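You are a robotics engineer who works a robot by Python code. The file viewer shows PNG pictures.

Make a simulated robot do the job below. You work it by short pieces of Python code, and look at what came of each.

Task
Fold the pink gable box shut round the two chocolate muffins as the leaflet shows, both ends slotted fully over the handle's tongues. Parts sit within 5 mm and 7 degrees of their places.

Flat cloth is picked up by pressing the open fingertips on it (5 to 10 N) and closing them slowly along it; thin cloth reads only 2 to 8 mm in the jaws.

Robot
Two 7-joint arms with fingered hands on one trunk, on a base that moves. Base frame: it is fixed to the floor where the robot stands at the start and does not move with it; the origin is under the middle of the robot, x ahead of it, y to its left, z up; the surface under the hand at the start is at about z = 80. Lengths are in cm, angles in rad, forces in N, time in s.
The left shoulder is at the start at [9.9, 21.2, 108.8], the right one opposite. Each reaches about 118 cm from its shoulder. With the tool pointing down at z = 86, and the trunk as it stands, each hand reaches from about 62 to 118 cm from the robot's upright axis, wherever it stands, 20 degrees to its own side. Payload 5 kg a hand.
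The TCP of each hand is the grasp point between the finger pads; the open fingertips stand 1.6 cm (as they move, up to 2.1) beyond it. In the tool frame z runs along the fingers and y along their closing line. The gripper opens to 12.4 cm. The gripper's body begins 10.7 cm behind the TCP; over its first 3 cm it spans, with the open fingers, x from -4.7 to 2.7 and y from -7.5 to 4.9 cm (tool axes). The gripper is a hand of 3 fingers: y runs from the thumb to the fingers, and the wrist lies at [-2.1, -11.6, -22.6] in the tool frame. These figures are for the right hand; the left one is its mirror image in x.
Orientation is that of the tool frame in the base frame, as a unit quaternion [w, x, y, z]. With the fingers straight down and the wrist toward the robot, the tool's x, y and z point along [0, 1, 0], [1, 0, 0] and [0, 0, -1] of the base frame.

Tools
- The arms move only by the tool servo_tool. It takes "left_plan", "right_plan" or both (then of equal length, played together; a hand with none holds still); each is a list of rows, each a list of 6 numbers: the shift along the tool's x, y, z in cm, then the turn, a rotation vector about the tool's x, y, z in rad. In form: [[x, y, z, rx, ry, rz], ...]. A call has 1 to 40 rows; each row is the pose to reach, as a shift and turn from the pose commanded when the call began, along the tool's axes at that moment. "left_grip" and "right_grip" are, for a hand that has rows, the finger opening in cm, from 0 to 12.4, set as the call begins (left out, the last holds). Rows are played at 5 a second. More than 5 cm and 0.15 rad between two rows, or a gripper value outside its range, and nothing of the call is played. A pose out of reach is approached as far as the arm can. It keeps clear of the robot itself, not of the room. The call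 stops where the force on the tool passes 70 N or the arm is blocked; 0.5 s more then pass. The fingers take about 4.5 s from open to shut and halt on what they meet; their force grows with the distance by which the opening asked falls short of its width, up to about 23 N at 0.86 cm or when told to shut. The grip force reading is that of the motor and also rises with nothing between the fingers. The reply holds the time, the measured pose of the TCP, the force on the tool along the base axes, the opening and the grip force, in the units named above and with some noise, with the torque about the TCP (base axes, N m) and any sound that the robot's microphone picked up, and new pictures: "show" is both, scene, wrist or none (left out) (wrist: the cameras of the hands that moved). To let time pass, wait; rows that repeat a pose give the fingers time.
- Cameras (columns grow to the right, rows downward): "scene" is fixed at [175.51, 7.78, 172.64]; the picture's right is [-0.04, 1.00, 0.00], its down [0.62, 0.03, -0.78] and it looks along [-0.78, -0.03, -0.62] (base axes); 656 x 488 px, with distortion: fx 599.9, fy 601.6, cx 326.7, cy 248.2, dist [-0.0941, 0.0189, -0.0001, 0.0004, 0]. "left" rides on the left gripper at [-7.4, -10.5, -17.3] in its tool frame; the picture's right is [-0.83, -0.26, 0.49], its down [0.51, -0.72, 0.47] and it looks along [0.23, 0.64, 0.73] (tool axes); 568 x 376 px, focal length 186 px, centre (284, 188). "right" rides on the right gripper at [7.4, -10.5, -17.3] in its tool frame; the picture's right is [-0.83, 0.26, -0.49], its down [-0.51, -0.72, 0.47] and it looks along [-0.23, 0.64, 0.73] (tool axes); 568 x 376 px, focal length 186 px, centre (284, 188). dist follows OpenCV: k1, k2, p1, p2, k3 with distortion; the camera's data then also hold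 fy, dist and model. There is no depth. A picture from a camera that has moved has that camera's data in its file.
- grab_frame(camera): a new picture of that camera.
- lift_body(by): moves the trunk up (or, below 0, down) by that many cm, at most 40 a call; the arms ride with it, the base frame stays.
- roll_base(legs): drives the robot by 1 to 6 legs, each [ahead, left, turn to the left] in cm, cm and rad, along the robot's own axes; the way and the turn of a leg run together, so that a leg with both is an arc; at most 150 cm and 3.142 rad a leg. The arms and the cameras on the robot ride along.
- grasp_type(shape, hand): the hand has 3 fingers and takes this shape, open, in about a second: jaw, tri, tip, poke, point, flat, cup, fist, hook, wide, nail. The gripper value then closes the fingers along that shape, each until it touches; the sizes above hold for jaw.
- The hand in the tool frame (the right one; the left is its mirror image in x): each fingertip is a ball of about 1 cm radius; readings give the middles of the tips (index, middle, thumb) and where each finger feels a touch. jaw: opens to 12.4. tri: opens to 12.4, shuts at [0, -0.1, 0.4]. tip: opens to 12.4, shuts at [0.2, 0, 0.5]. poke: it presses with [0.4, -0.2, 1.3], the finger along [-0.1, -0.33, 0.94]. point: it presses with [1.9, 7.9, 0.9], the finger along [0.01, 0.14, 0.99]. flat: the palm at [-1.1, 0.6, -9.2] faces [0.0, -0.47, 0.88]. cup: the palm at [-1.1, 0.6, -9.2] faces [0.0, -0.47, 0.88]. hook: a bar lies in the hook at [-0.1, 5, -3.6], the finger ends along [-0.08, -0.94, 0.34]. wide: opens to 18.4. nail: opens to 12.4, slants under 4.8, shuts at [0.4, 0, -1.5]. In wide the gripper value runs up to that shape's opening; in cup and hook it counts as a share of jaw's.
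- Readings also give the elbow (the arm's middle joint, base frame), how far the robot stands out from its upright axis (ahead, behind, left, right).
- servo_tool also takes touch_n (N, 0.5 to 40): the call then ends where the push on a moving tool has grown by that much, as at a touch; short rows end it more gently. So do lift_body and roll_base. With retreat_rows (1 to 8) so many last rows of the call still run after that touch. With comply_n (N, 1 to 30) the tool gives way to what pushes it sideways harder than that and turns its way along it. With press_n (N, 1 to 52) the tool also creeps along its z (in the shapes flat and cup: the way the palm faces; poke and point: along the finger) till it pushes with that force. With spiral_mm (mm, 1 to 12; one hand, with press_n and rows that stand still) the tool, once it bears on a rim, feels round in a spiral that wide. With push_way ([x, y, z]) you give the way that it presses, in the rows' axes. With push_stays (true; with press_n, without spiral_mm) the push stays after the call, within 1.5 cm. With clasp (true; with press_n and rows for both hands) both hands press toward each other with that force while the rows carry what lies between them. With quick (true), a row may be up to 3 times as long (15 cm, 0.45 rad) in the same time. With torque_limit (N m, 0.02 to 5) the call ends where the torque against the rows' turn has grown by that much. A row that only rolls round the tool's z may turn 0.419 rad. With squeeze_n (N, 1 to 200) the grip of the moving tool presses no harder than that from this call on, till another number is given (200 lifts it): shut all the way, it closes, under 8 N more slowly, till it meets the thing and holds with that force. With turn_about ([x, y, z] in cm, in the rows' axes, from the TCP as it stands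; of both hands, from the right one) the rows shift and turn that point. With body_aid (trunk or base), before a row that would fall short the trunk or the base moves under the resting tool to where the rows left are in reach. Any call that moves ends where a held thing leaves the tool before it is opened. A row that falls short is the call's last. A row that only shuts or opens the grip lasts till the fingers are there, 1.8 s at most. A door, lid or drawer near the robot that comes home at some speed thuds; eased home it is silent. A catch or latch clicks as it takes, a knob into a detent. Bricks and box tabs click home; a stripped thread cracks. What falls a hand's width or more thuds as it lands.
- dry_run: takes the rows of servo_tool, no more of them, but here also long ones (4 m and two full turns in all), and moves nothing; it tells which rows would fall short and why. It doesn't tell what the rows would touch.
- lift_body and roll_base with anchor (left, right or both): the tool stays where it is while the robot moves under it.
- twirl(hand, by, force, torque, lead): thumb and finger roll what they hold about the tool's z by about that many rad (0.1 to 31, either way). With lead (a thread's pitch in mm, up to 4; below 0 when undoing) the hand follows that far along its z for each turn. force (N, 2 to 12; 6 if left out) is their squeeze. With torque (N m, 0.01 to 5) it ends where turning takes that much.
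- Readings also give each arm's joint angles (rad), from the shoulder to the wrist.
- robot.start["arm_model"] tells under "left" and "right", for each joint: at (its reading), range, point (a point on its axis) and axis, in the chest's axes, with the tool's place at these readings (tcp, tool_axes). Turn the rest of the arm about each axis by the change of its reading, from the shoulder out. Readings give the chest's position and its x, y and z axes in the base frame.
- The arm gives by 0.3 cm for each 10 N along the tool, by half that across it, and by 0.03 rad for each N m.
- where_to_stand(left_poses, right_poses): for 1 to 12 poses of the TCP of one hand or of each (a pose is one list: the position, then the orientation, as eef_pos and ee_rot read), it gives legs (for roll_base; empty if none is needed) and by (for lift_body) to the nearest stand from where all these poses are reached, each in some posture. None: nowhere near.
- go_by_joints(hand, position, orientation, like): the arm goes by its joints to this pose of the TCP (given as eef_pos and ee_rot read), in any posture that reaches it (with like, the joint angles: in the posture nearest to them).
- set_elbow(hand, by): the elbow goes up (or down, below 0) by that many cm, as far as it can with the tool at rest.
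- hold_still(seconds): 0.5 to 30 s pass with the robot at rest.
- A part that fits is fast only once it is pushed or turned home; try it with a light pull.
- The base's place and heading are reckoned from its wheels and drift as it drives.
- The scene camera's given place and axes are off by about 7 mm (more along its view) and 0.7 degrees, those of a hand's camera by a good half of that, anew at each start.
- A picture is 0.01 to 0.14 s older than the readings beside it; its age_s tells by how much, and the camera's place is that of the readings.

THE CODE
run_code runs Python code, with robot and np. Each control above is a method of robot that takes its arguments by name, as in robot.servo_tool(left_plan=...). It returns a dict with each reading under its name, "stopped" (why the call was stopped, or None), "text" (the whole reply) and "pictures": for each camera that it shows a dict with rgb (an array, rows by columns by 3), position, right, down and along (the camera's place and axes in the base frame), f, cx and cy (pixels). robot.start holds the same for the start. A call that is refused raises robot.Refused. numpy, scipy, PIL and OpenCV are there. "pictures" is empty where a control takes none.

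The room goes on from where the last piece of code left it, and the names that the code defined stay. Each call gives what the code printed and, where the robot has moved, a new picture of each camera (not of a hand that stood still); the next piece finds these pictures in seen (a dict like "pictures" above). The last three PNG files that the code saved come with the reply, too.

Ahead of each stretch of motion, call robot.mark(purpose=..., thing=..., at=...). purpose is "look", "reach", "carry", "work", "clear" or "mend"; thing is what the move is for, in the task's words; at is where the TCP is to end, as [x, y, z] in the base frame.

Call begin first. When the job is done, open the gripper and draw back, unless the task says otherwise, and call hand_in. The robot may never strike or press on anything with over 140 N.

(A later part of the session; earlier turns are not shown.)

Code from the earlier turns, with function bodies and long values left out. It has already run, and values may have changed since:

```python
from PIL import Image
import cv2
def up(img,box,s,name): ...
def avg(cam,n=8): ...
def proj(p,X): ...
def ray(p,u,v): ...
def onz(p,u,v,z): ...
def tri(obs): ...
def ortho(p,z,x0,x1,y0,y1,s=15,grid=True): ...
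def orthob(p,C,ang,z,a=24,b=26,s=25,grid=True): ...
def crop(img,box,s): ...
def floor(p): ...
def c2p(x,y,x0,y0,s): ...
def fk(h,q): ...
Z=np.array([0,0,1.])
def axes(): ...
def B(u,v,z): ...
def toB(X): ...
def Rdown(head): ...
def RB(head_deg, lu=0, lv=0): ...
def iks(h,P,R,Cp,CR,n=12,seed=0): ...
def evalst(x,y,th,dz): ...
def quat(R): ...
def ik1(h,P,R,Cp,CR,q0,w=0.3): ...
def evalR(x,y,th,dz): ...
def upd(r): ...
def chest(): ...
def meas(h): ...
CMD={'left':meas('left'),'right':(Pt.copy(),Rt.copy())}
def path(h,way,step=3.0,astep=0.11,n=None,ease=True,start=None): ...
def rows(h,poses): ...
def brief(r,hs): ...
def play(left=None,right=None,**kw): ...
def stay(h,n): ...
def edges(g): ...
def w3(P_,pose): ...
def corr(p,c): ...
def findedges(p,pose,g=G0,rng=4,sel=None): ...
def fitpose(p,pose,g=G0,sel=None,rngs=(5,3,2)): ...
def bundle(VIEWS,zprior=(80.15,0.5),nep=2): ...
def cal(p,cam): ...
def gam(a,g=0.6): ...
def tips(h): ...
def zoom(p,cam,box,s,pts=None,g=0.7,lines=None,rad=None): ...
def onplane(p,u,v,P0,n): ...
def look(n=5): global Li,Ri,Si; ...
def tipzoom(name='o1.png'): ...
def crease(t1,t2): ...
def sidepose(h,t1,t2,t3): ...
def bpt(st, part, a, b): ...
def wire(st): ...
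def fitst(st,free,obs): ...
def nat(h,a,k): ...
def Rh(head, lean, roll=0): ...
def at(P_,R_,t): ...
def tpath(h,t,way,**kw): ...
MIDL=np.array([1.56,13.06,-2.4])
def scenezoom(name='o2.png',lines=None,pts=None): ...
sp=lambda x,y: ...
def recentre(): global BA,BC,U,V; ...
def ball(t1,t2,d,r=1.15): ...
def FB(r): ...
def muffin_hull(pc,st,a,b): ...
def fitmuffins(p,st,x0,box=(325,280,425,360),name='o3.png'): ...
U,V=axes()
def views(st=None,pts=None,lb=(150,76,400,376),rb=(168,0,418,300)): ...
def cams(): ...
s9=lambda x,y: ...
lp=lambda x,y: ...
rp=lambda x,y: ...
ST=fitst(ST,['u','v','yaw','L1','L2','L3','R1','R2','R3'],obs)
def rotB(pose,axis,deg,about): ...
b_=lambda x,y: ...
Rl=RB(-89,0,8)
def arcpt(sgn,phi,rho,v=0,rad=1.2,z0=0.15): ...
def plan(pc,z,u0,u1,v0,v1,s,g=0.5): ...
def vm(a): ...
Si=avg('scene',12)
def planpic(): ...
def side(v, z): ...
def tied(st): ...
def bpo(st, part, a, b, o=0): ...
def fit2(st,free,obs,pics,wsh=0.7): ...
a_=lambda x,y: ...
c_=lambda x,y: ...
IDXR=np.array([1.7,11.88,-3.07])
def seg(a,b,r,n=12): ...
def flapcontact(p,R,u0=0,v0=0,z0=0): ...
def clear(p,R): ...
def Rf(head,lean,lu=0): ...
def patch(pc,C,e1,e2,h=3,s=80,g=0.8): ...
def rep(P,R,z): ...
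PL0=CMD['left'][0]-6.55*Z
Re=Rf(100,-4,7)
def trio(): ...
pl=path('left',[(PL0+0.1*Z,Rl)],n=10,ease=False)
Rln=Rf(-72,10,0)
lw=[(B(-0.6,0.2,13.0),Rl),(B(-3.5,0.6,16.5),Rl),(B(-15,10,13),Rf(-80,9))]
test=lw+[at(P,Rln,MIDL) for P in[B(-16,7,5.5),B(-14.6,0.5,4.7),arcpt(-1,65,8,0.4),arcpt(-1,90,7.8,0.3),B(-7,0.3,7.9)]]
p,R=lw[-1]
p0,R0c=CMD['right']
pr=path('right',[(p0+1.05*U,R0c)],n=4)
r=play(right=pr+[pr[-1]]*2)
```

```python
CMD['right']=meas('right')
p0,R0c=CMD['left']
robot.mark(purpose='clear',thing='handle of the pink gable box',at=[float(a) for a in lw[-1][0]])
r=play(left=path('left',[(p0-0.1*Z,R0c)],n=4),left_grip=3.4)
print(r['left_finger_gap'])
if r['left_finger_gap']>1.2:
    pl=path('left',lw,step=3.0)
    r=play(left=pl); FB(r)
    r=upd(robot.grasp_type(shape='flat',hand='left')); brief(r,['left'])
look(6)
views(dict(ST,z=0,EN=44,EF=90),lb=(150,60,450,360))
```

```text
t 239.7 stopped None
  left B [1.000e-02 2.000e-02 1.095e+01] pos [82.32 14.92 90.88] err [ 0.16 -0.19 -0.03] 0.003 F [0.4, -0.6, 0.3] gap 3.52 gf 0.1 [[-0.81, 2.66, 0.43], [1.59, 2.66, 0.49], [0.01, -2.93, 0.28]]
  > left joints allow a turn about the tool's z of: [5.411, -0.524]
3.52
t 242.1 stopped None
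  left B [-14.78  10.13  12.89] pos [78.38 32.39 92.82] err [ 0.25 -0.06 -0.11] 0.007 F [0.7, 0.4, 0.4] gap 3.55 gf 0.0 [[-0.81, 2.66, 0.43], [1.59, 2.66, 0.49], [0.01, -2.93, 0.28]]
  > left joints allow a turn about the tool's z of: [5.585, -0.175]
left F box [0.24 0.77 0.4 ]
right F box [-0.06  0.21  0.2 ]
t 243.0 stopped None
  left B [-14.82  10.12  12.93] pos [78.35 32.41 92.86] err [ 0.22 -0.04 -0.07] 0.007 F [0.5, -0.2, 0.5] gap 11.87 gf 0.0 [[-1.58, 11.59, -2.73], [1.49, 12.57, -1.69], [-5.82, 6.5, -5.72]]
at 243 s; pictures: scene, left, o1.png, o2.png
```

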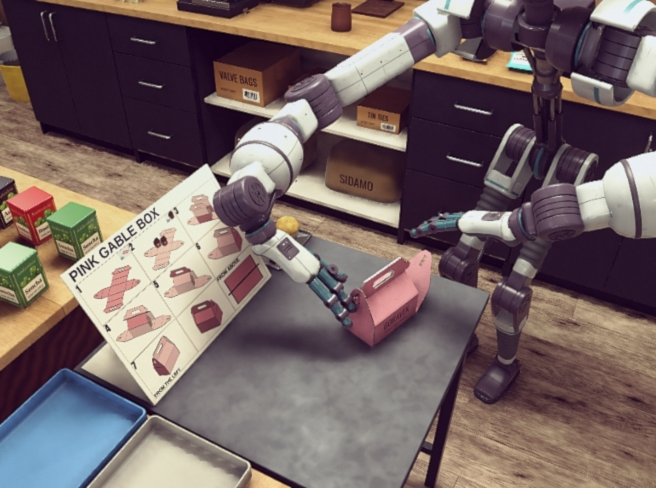

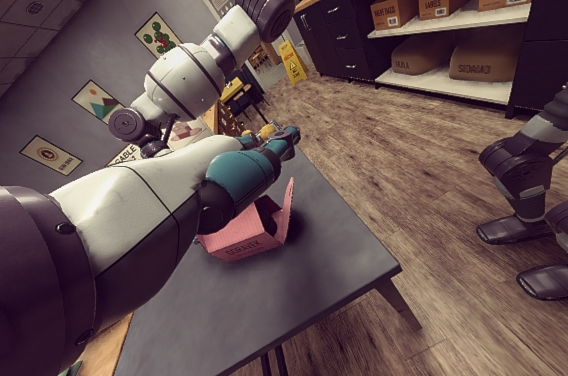

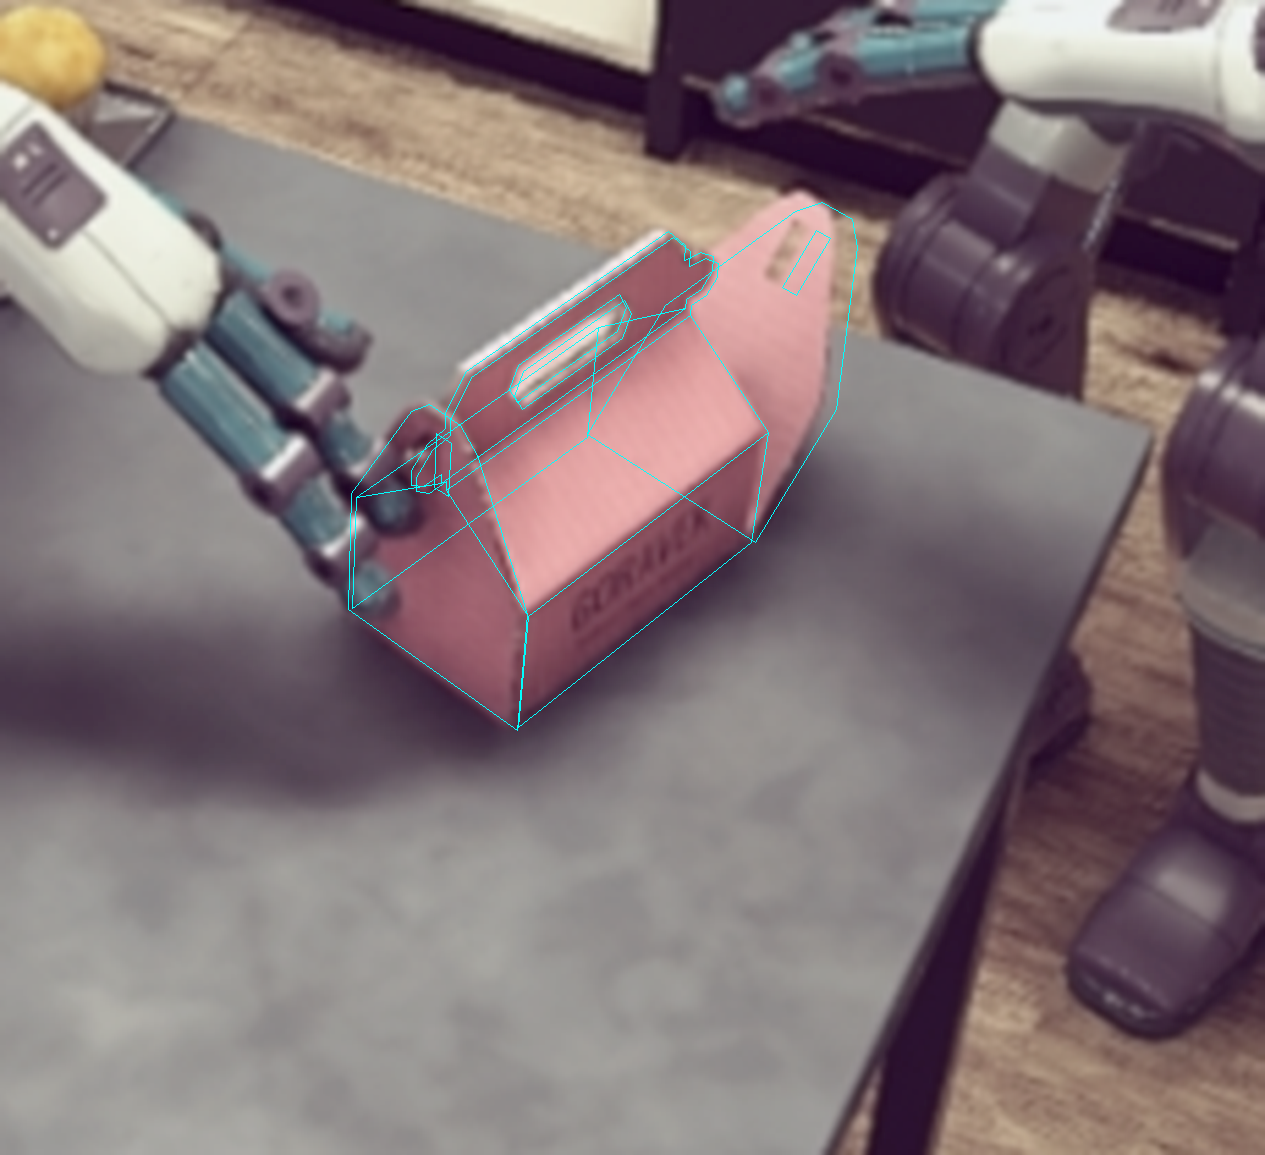

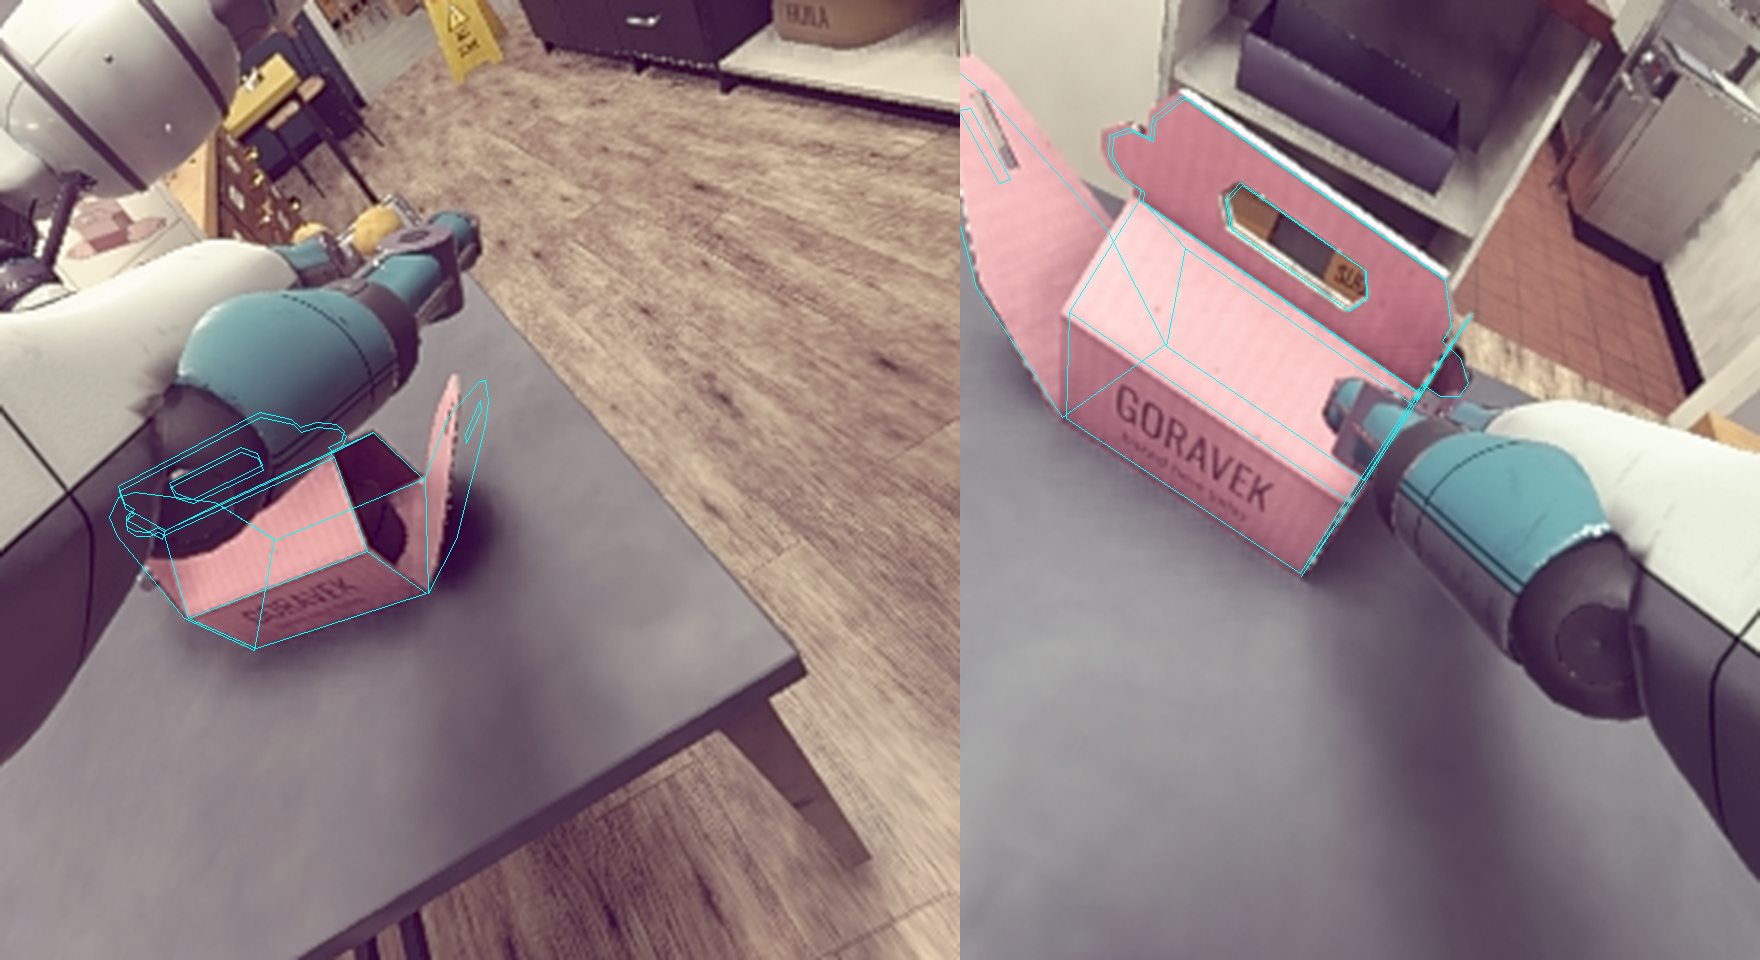

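```python
Li=avg('left',12); L_=cal(Li,'left')
ex=dict(ST,z=0,EN=52,EF=90)
box=(235,185,305,255)
im=zoom(Li,'left',box,15,g=0.45,lines=wire(ex))
h=((muffin_hull(L_,ex,-3.5,0)-box[:2]+0.5)*15).astype(np.int32); cv2.polylines(im,[h],True,(0,255,0),1)
Image.fromarray(im).save('a.png')
```

```text
at 243 s; pictures: a.png
```

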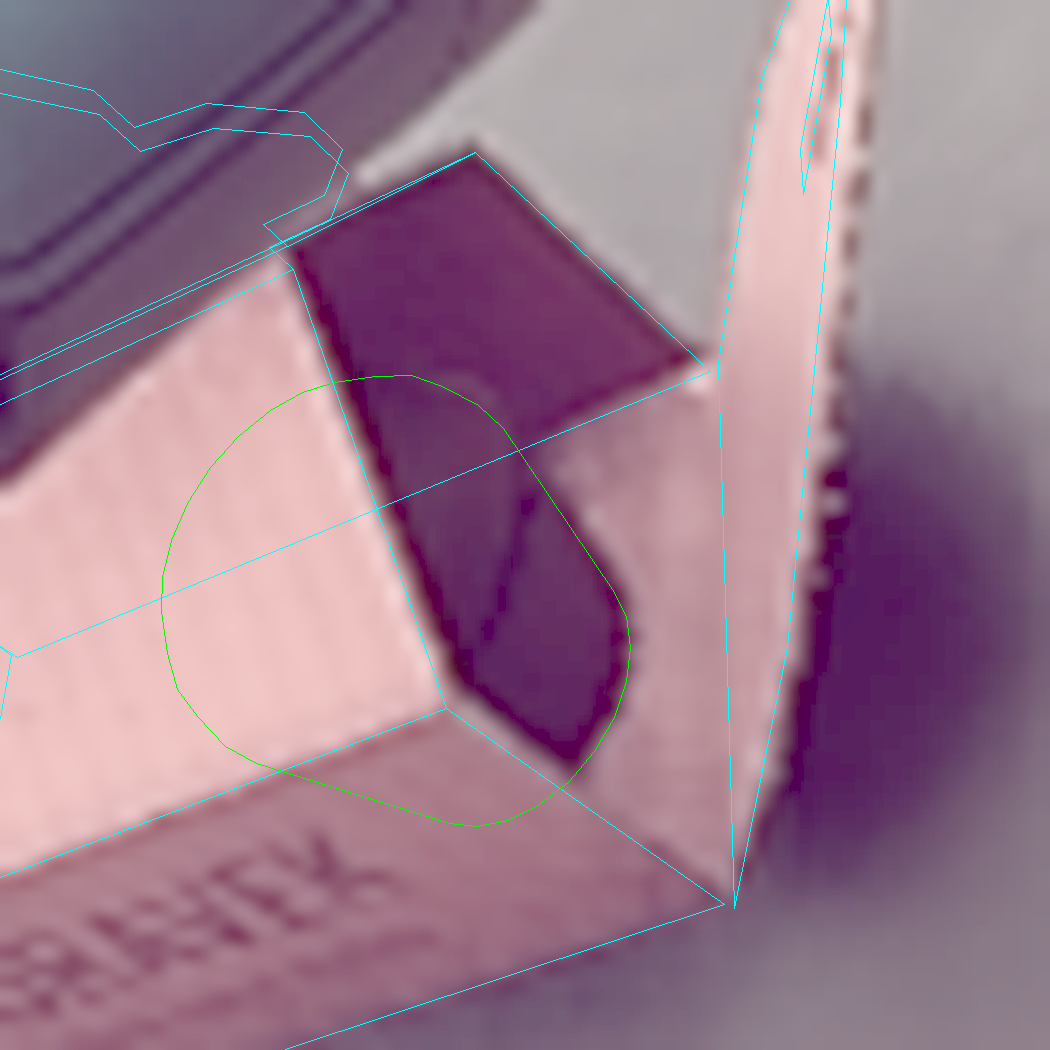

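```python
Rln=Rf(-77,10,-3)
way=[(B(-15,2.8,14),Rf(-79,9)),(B(-16.8,3.8,8.3),Rln),(B(-14.8,1.0,5.4),Rln)]
pl1=tpath('left',MIDL,way,step=2.6)
c0=CMD['left']; CMD['left']=pl1[-1]
pl2=tpath('left',MIDL,[(arcpt(-1,55,8.2,0.3,1.1),Rln),(arcpt(-1,68,8.0,0.2,1.1),Rln),(arcpt(-1,83,7.9,0.1,1.1),Rln)],n=8); CMD['left']=c0
print(len(pl1),robot.dry_run(left_plan=rows('left',pl1+pl2))['text'].split('\n')[0])
robot.mark(purpose='mend',thing='near end flap of the pink gable box',at=[float(a) for a in pl2[-1][0]])
r=play(left=pl1+pl2); FB(r)
print([np.round(toB(t),2) for t in tips('left')],[np.round(toB(t),2) for t in tips('right')])
look(6)
def trio():
    Image.fromarray(zoom(Si,'scene',(320,235,450,355),9,g=0.6)).save('a.png')
    Image.fromarray(zoom(Ri,'right',(170,0,370,190),6,g=0.7)).save('b.png')
    Image.fromarray(zoom(Li,'left',(130,60,350,260),5,g=0.7)).save('c.png')
trio()
```

```text
8 every row is in reach
t 246.7 stopped None
  left B [-12.98  11.91   2.87] pos [80.91 32.47 82.8 ] err [ 0.21 -0.15 -0.14] 0.007 F [0.4, 0.8, -0.2] gap 11.87 gf 0.1 [[-1.69, 11.74, -2.99], [1.48, 13.15, -2.39], [-5.1, 6.9, -5.79]]
  > left_touch: [-, [2.31, 13.34, -2.34], -]
  > left joints allow a turn about the tool's z of: [4.538, -0.175]
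left F box [-0.25  0.86 -0.2 ]
right F box [-0.22 -0.35 -0.7 ]
[array([-12.37,   0.76,   7.86]), array([-8.92,  0.04,  7.7 ]), array([-16.99,   5.08,   9.54])] [array([ 8.35, -1.24,  8.27]), array([11.1 ,  0.32,  7.14]), array([ 6.04, -6.4 , 11.72])]
at 247 s; pictures: scene, left, a.png, b.png, c.png
```

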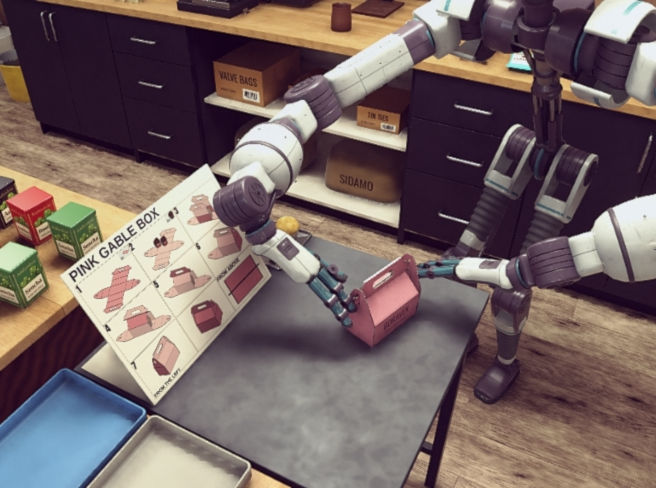

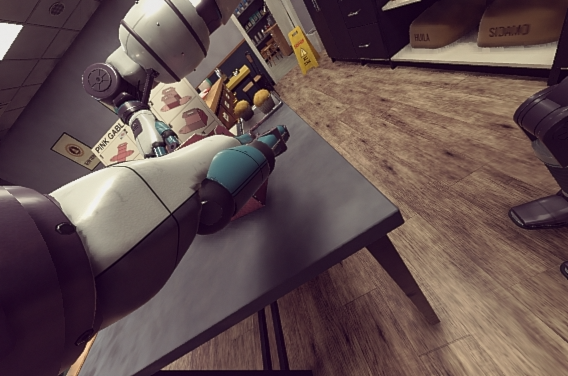

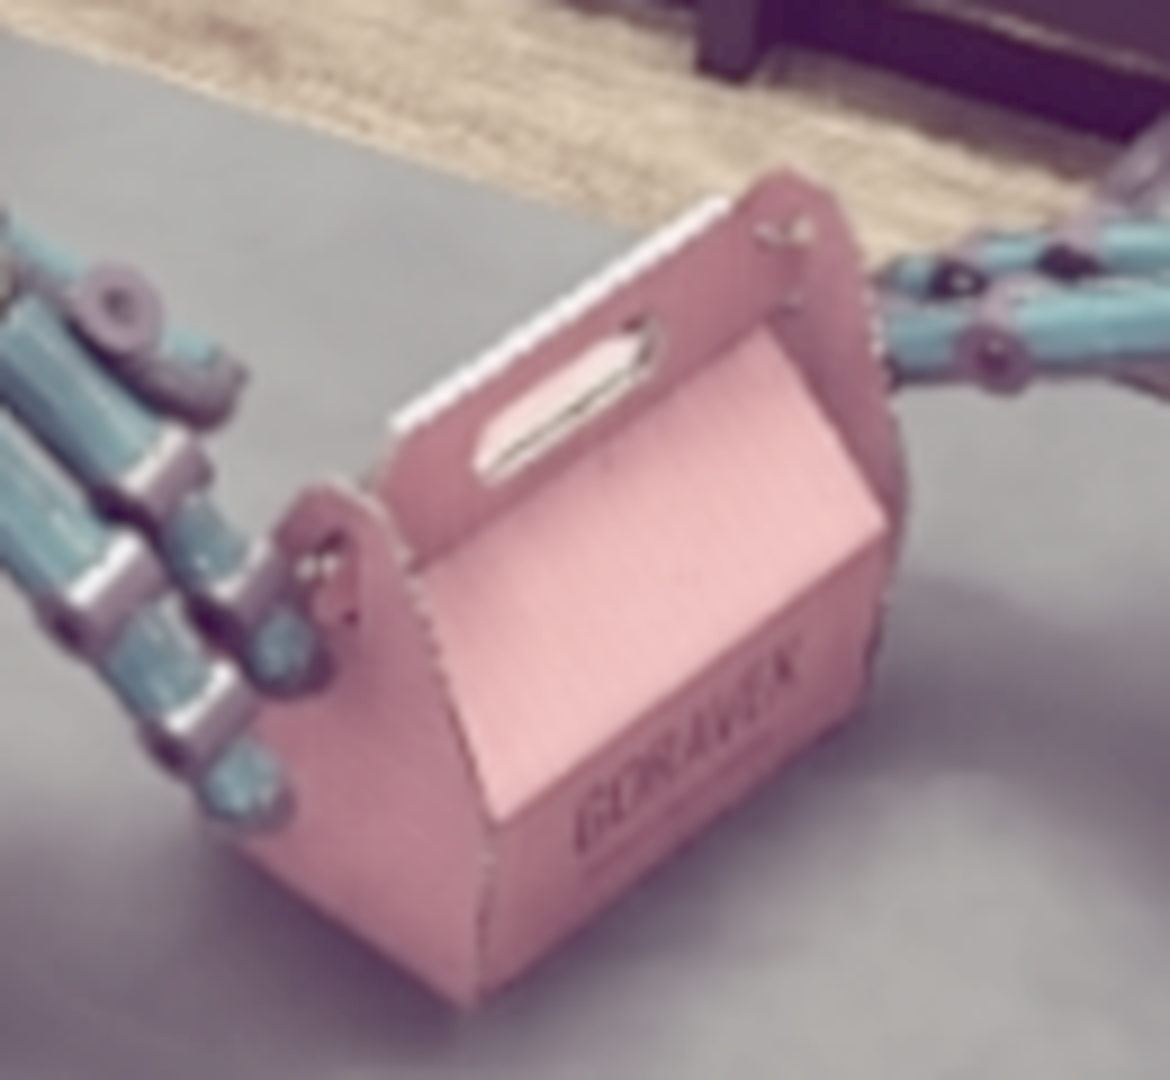

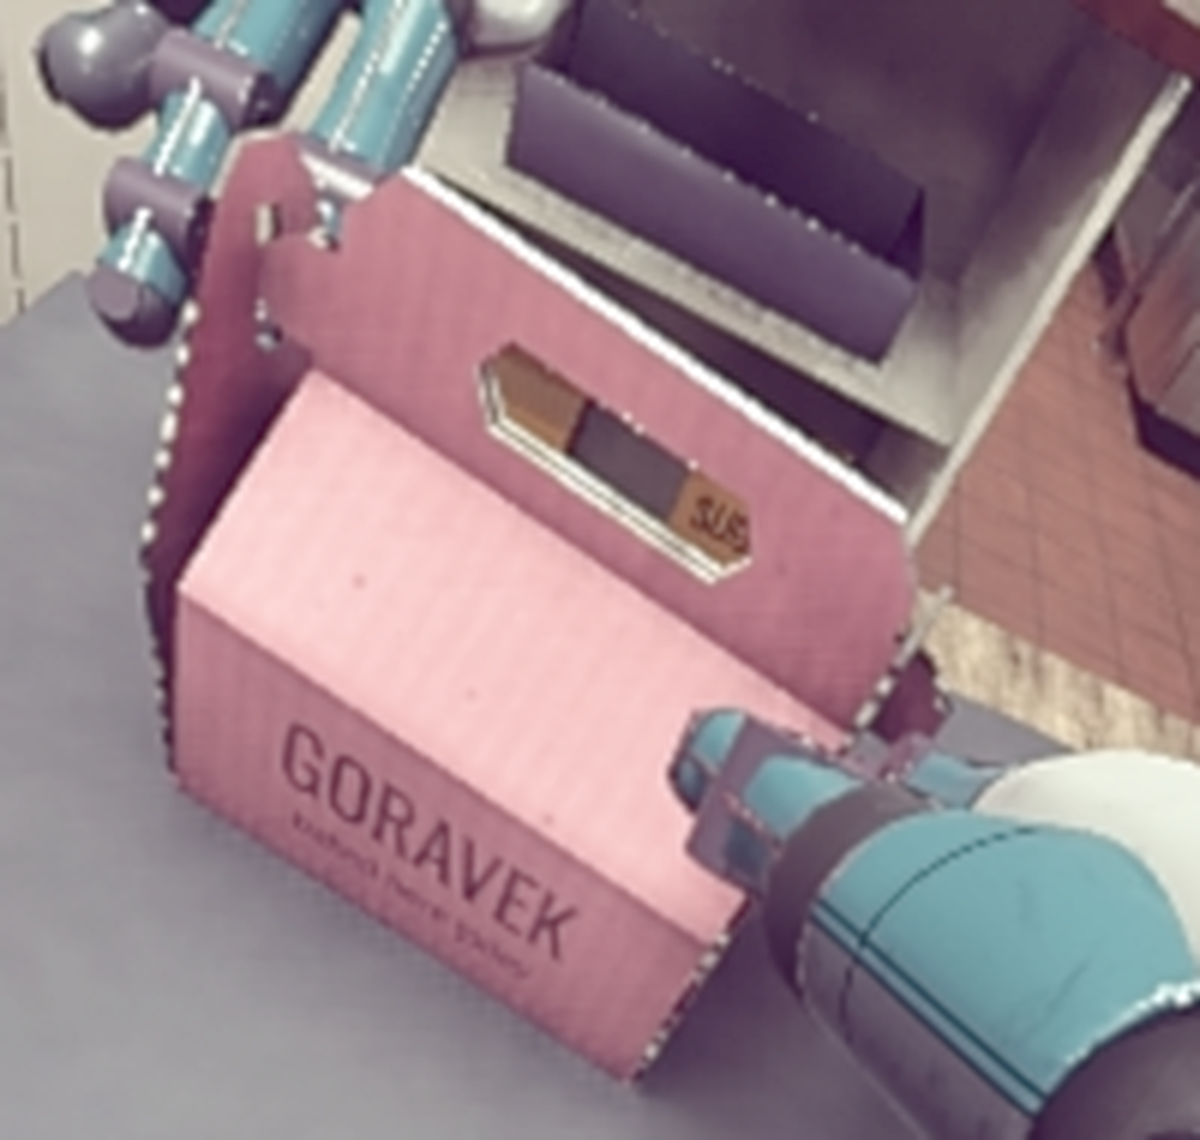

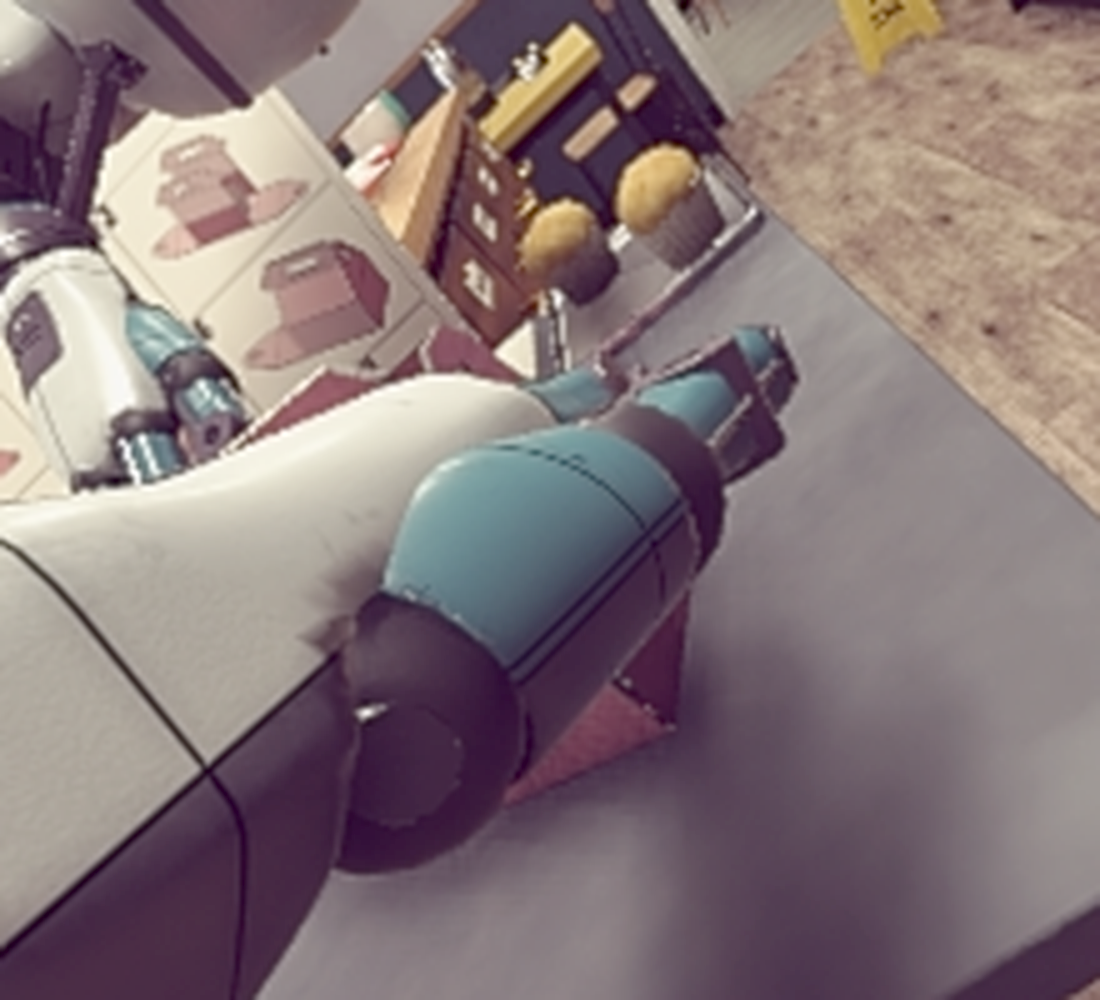

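```python
p0,R0c=CMD['right']; pr=path('right',[(p0-1.05*U,R0c)],n=14,ease=False)
p0,R0c=CMD['left']; pl=path('left',[(p0+1.85*U+0.15*Z,R0c)],n=14,ease=False)
robot.mark(purpose='work',thing='both end flaps over the tongues',at=[float(a) for a in pl[-1][0]])
r=play(left=pl,right=pr,touch_n=8); FB(r)
print([np.round(toB(t),2) for t in tips('left')],[np.round(toB(t),2) for t in tips('right')])
look(6); trio()
```

```text
t 250.0 stopped stopped in row 14 (right hand): the force on the tool changed by as much as was asked; the commanded pose now lies on the row's line, as far along as the tool got
  left B [-11.88  11.76   2.93] pos [81.62 31.61 82.86] err [-0.43  0.25 -0.23] 0.038 F [-4.4, 4.1, -0.6] gap 11.87 gf 0.1 [[-1.69, 11.74, -2.99], [1.6, 13.1, -2.39], [-5.1, 6.9, -5.79]]
  right B [ 10.73 -12.96   5.66] pos [81.32 -1.89 85.59] err [ 0.42 -0.43  0.11] 0.037 F [4.3, -5.3, 0.2] gap 11.92 gf 0.1 [[1.68, 11.88, -3.13], [-1.45, 13.09, -2.37], [5.04, 6.96, -5.85]]
  > left_touch: [-, [2.4, 13.64, -2.35], -]
  > right_touch: [[2.46, 12.05, -3.0], -, -]
  > left joints allow a turn about the tool's z of: [4.712, -0.175]
  > right joints allow a turn about the tool's z of: [4.189, -1.047]
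  > stopped in row 14 (right hand): the force on the tool changed by as much as was asked; the commanded pose now lies on the row's line, as far along as the tool got
left F box [-6.01  0.   -0.6 ]
right F box [ 6.76 -0.95  0.2 ]
[array([-11.76,   0.59,   7.9 ]), array([-8.24, -0.2 ,  7.77]), array([-16.22,   5.09,   9.55])] [array([ 8.13, -1.14,  8.36]), array([10.99,  0.34,  7.12]), array([ 5.72, -6.19, 11.76])]
at 250 s; pictures: scene, right, left, a.png, b.png, c.png
```

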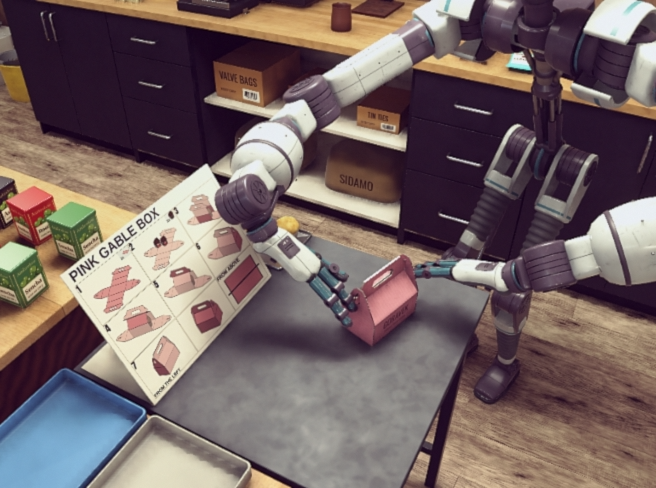

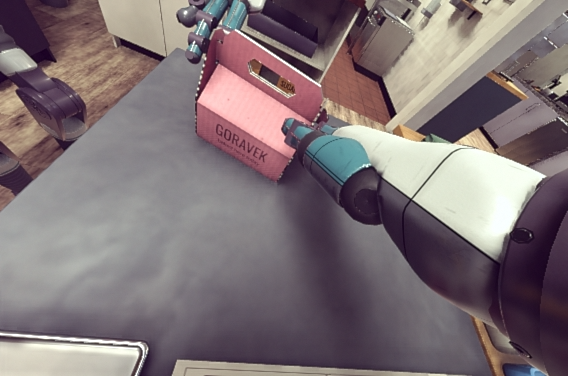

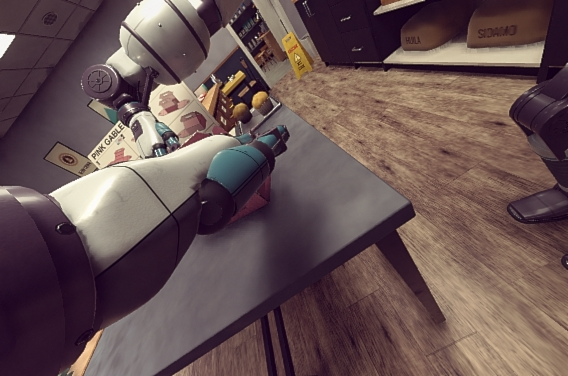

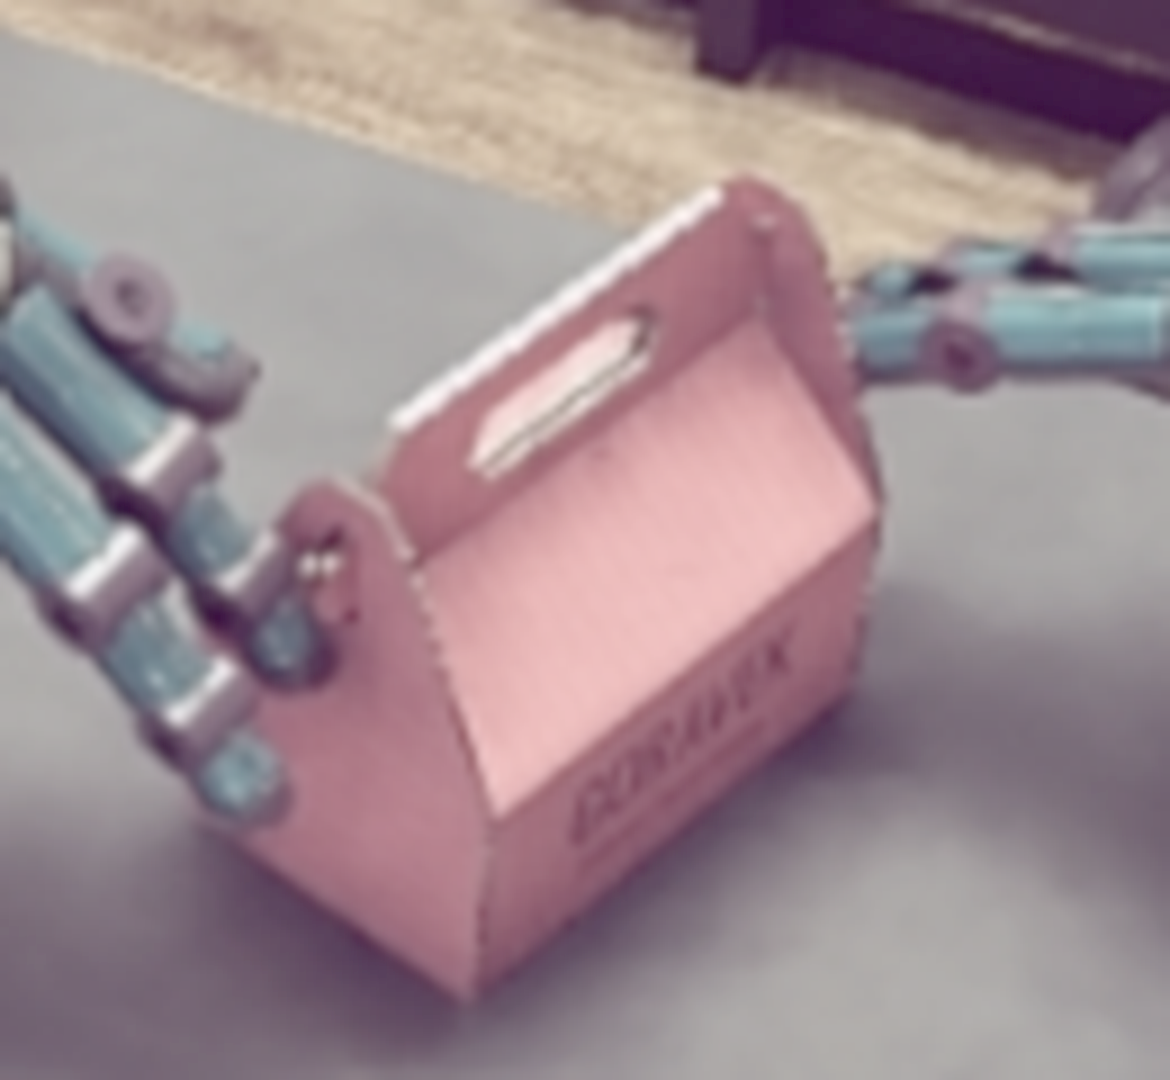

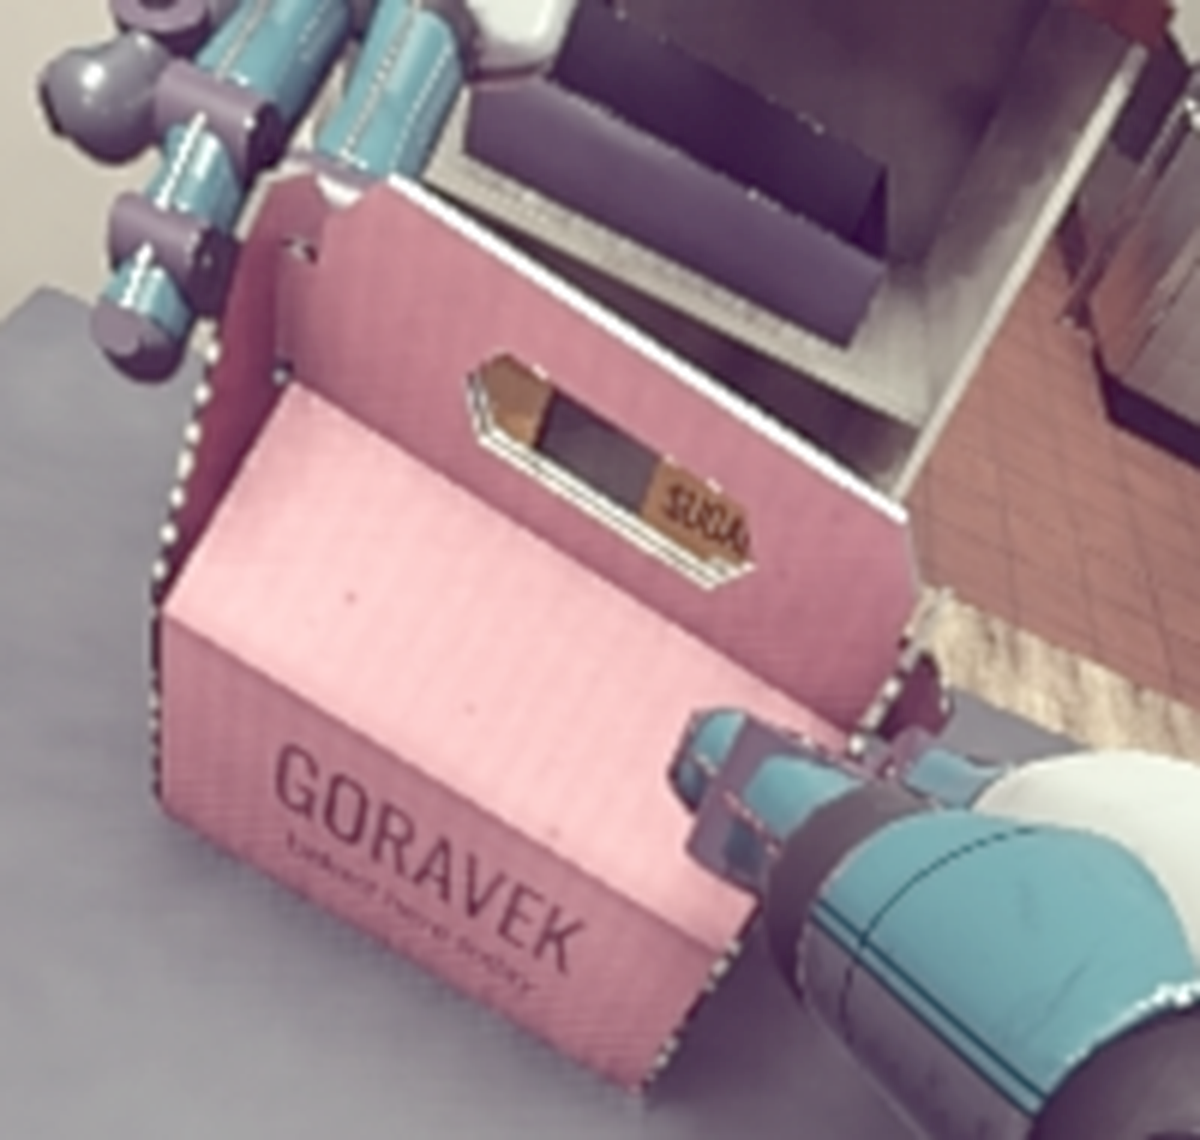

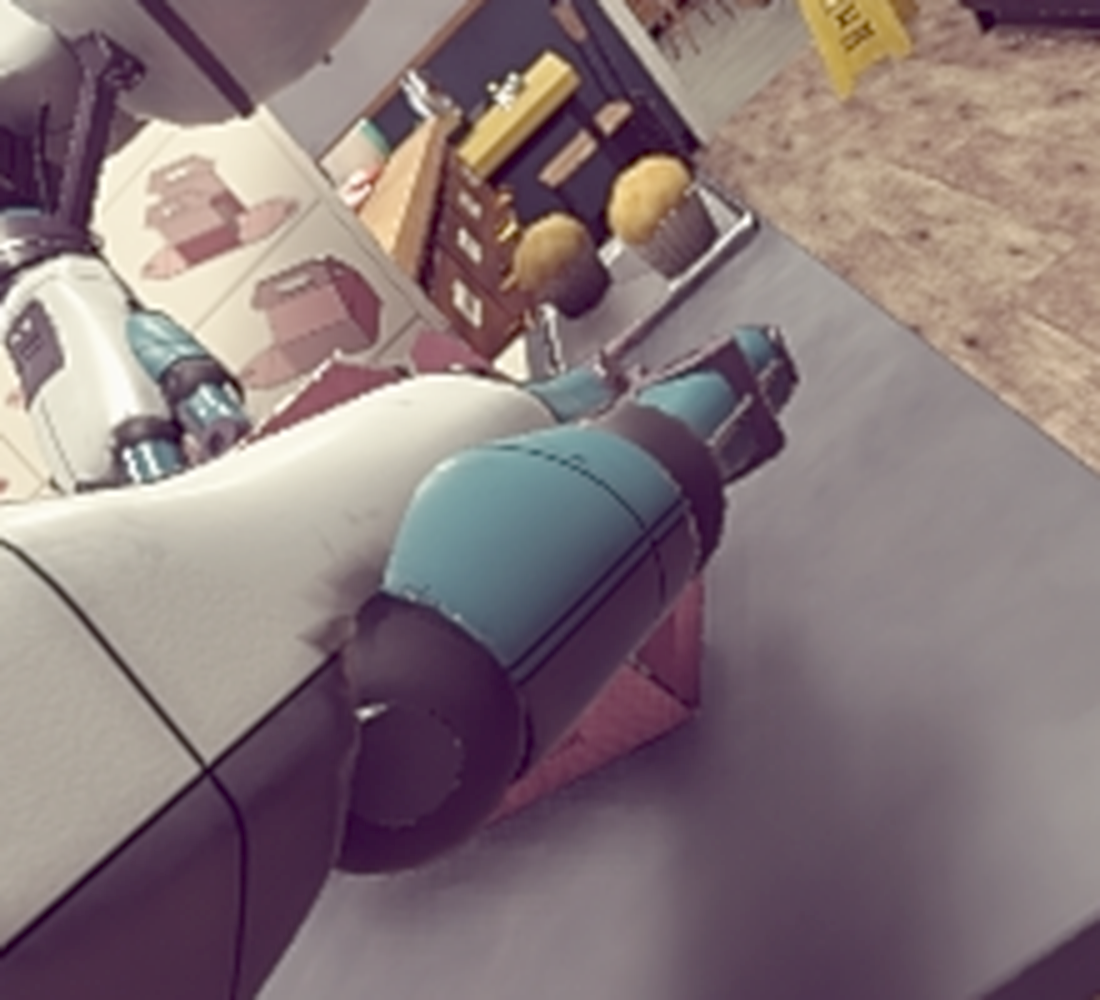

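```python
p0,R0c=CMD['right']; pr=path('right',[(p0-0.75*U,R0c)],n=8,ease=False)
p0,R0c=CMD['left']; pl=path('left',[(p0+0.8*U,R0c)],n=8,ease=False)
robot.mark(purpose='work',thing='both end flaps over the tongues',at=[float(a) for a in pl[-1][0]])
r=play(left=pl,right=pr); FB(r)
print([np.round(toB(t),2) for t in tips('left')],[np.round(toB(t),2) for t in tips('right')])
look(6); trio()
```

```text
t 252.1 stopped None
  left B [-11.47  11.76   2.98] pos [81.92 31.33 82.91] err [-0.29  0.27  0.05] 0.013 F [-8.2, 8.7, -0.8] gap 11.87 gf 0.1 [[-1.69, 11.74, -2.99], [1.3, 13.08, -2.25], [-5.1, 6.9, -5.79]]
  right B [ 10.1  -13.19   5.65] pos [80.71 -1.63 85.58] err [-0.06 -0.25 -0.01] 0.013 F [8.4, -7.9, 0.2] gap 11.92 gf 0.0 [[1.5, 11.9, -2.94], [-1.45, 13.09, -2.37], [5.04, 6.96, -5.85]]
  > left_touch: [-, [1.98, 13.48, -2.32], -]
  > right_touch: [[2.12, 12.04, -2.82], -, -]
  > left joints allow a turn about the tool's z of: [4.712, -0.175]
  > right joints allow a turn about the tool's z of: [4.014, -1.745]
left F box [-11.93   0.78  -0.8 ]
right F box [11.53 -0.06  0.2 ]
[array([-11.5 ,   0.6 ,   7.99]), array([-8.27, -0.29,  7.72]), array([-15.92,   5.16,   9.59])] [array([ 7.81, -1.31,  8.13]), array([10.53,  0.11,  7.11]), array([ 5.17, -6.35, 11.74])]
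at 252 s; pictures: scene, right, left, a.png, b.png, c.png
```

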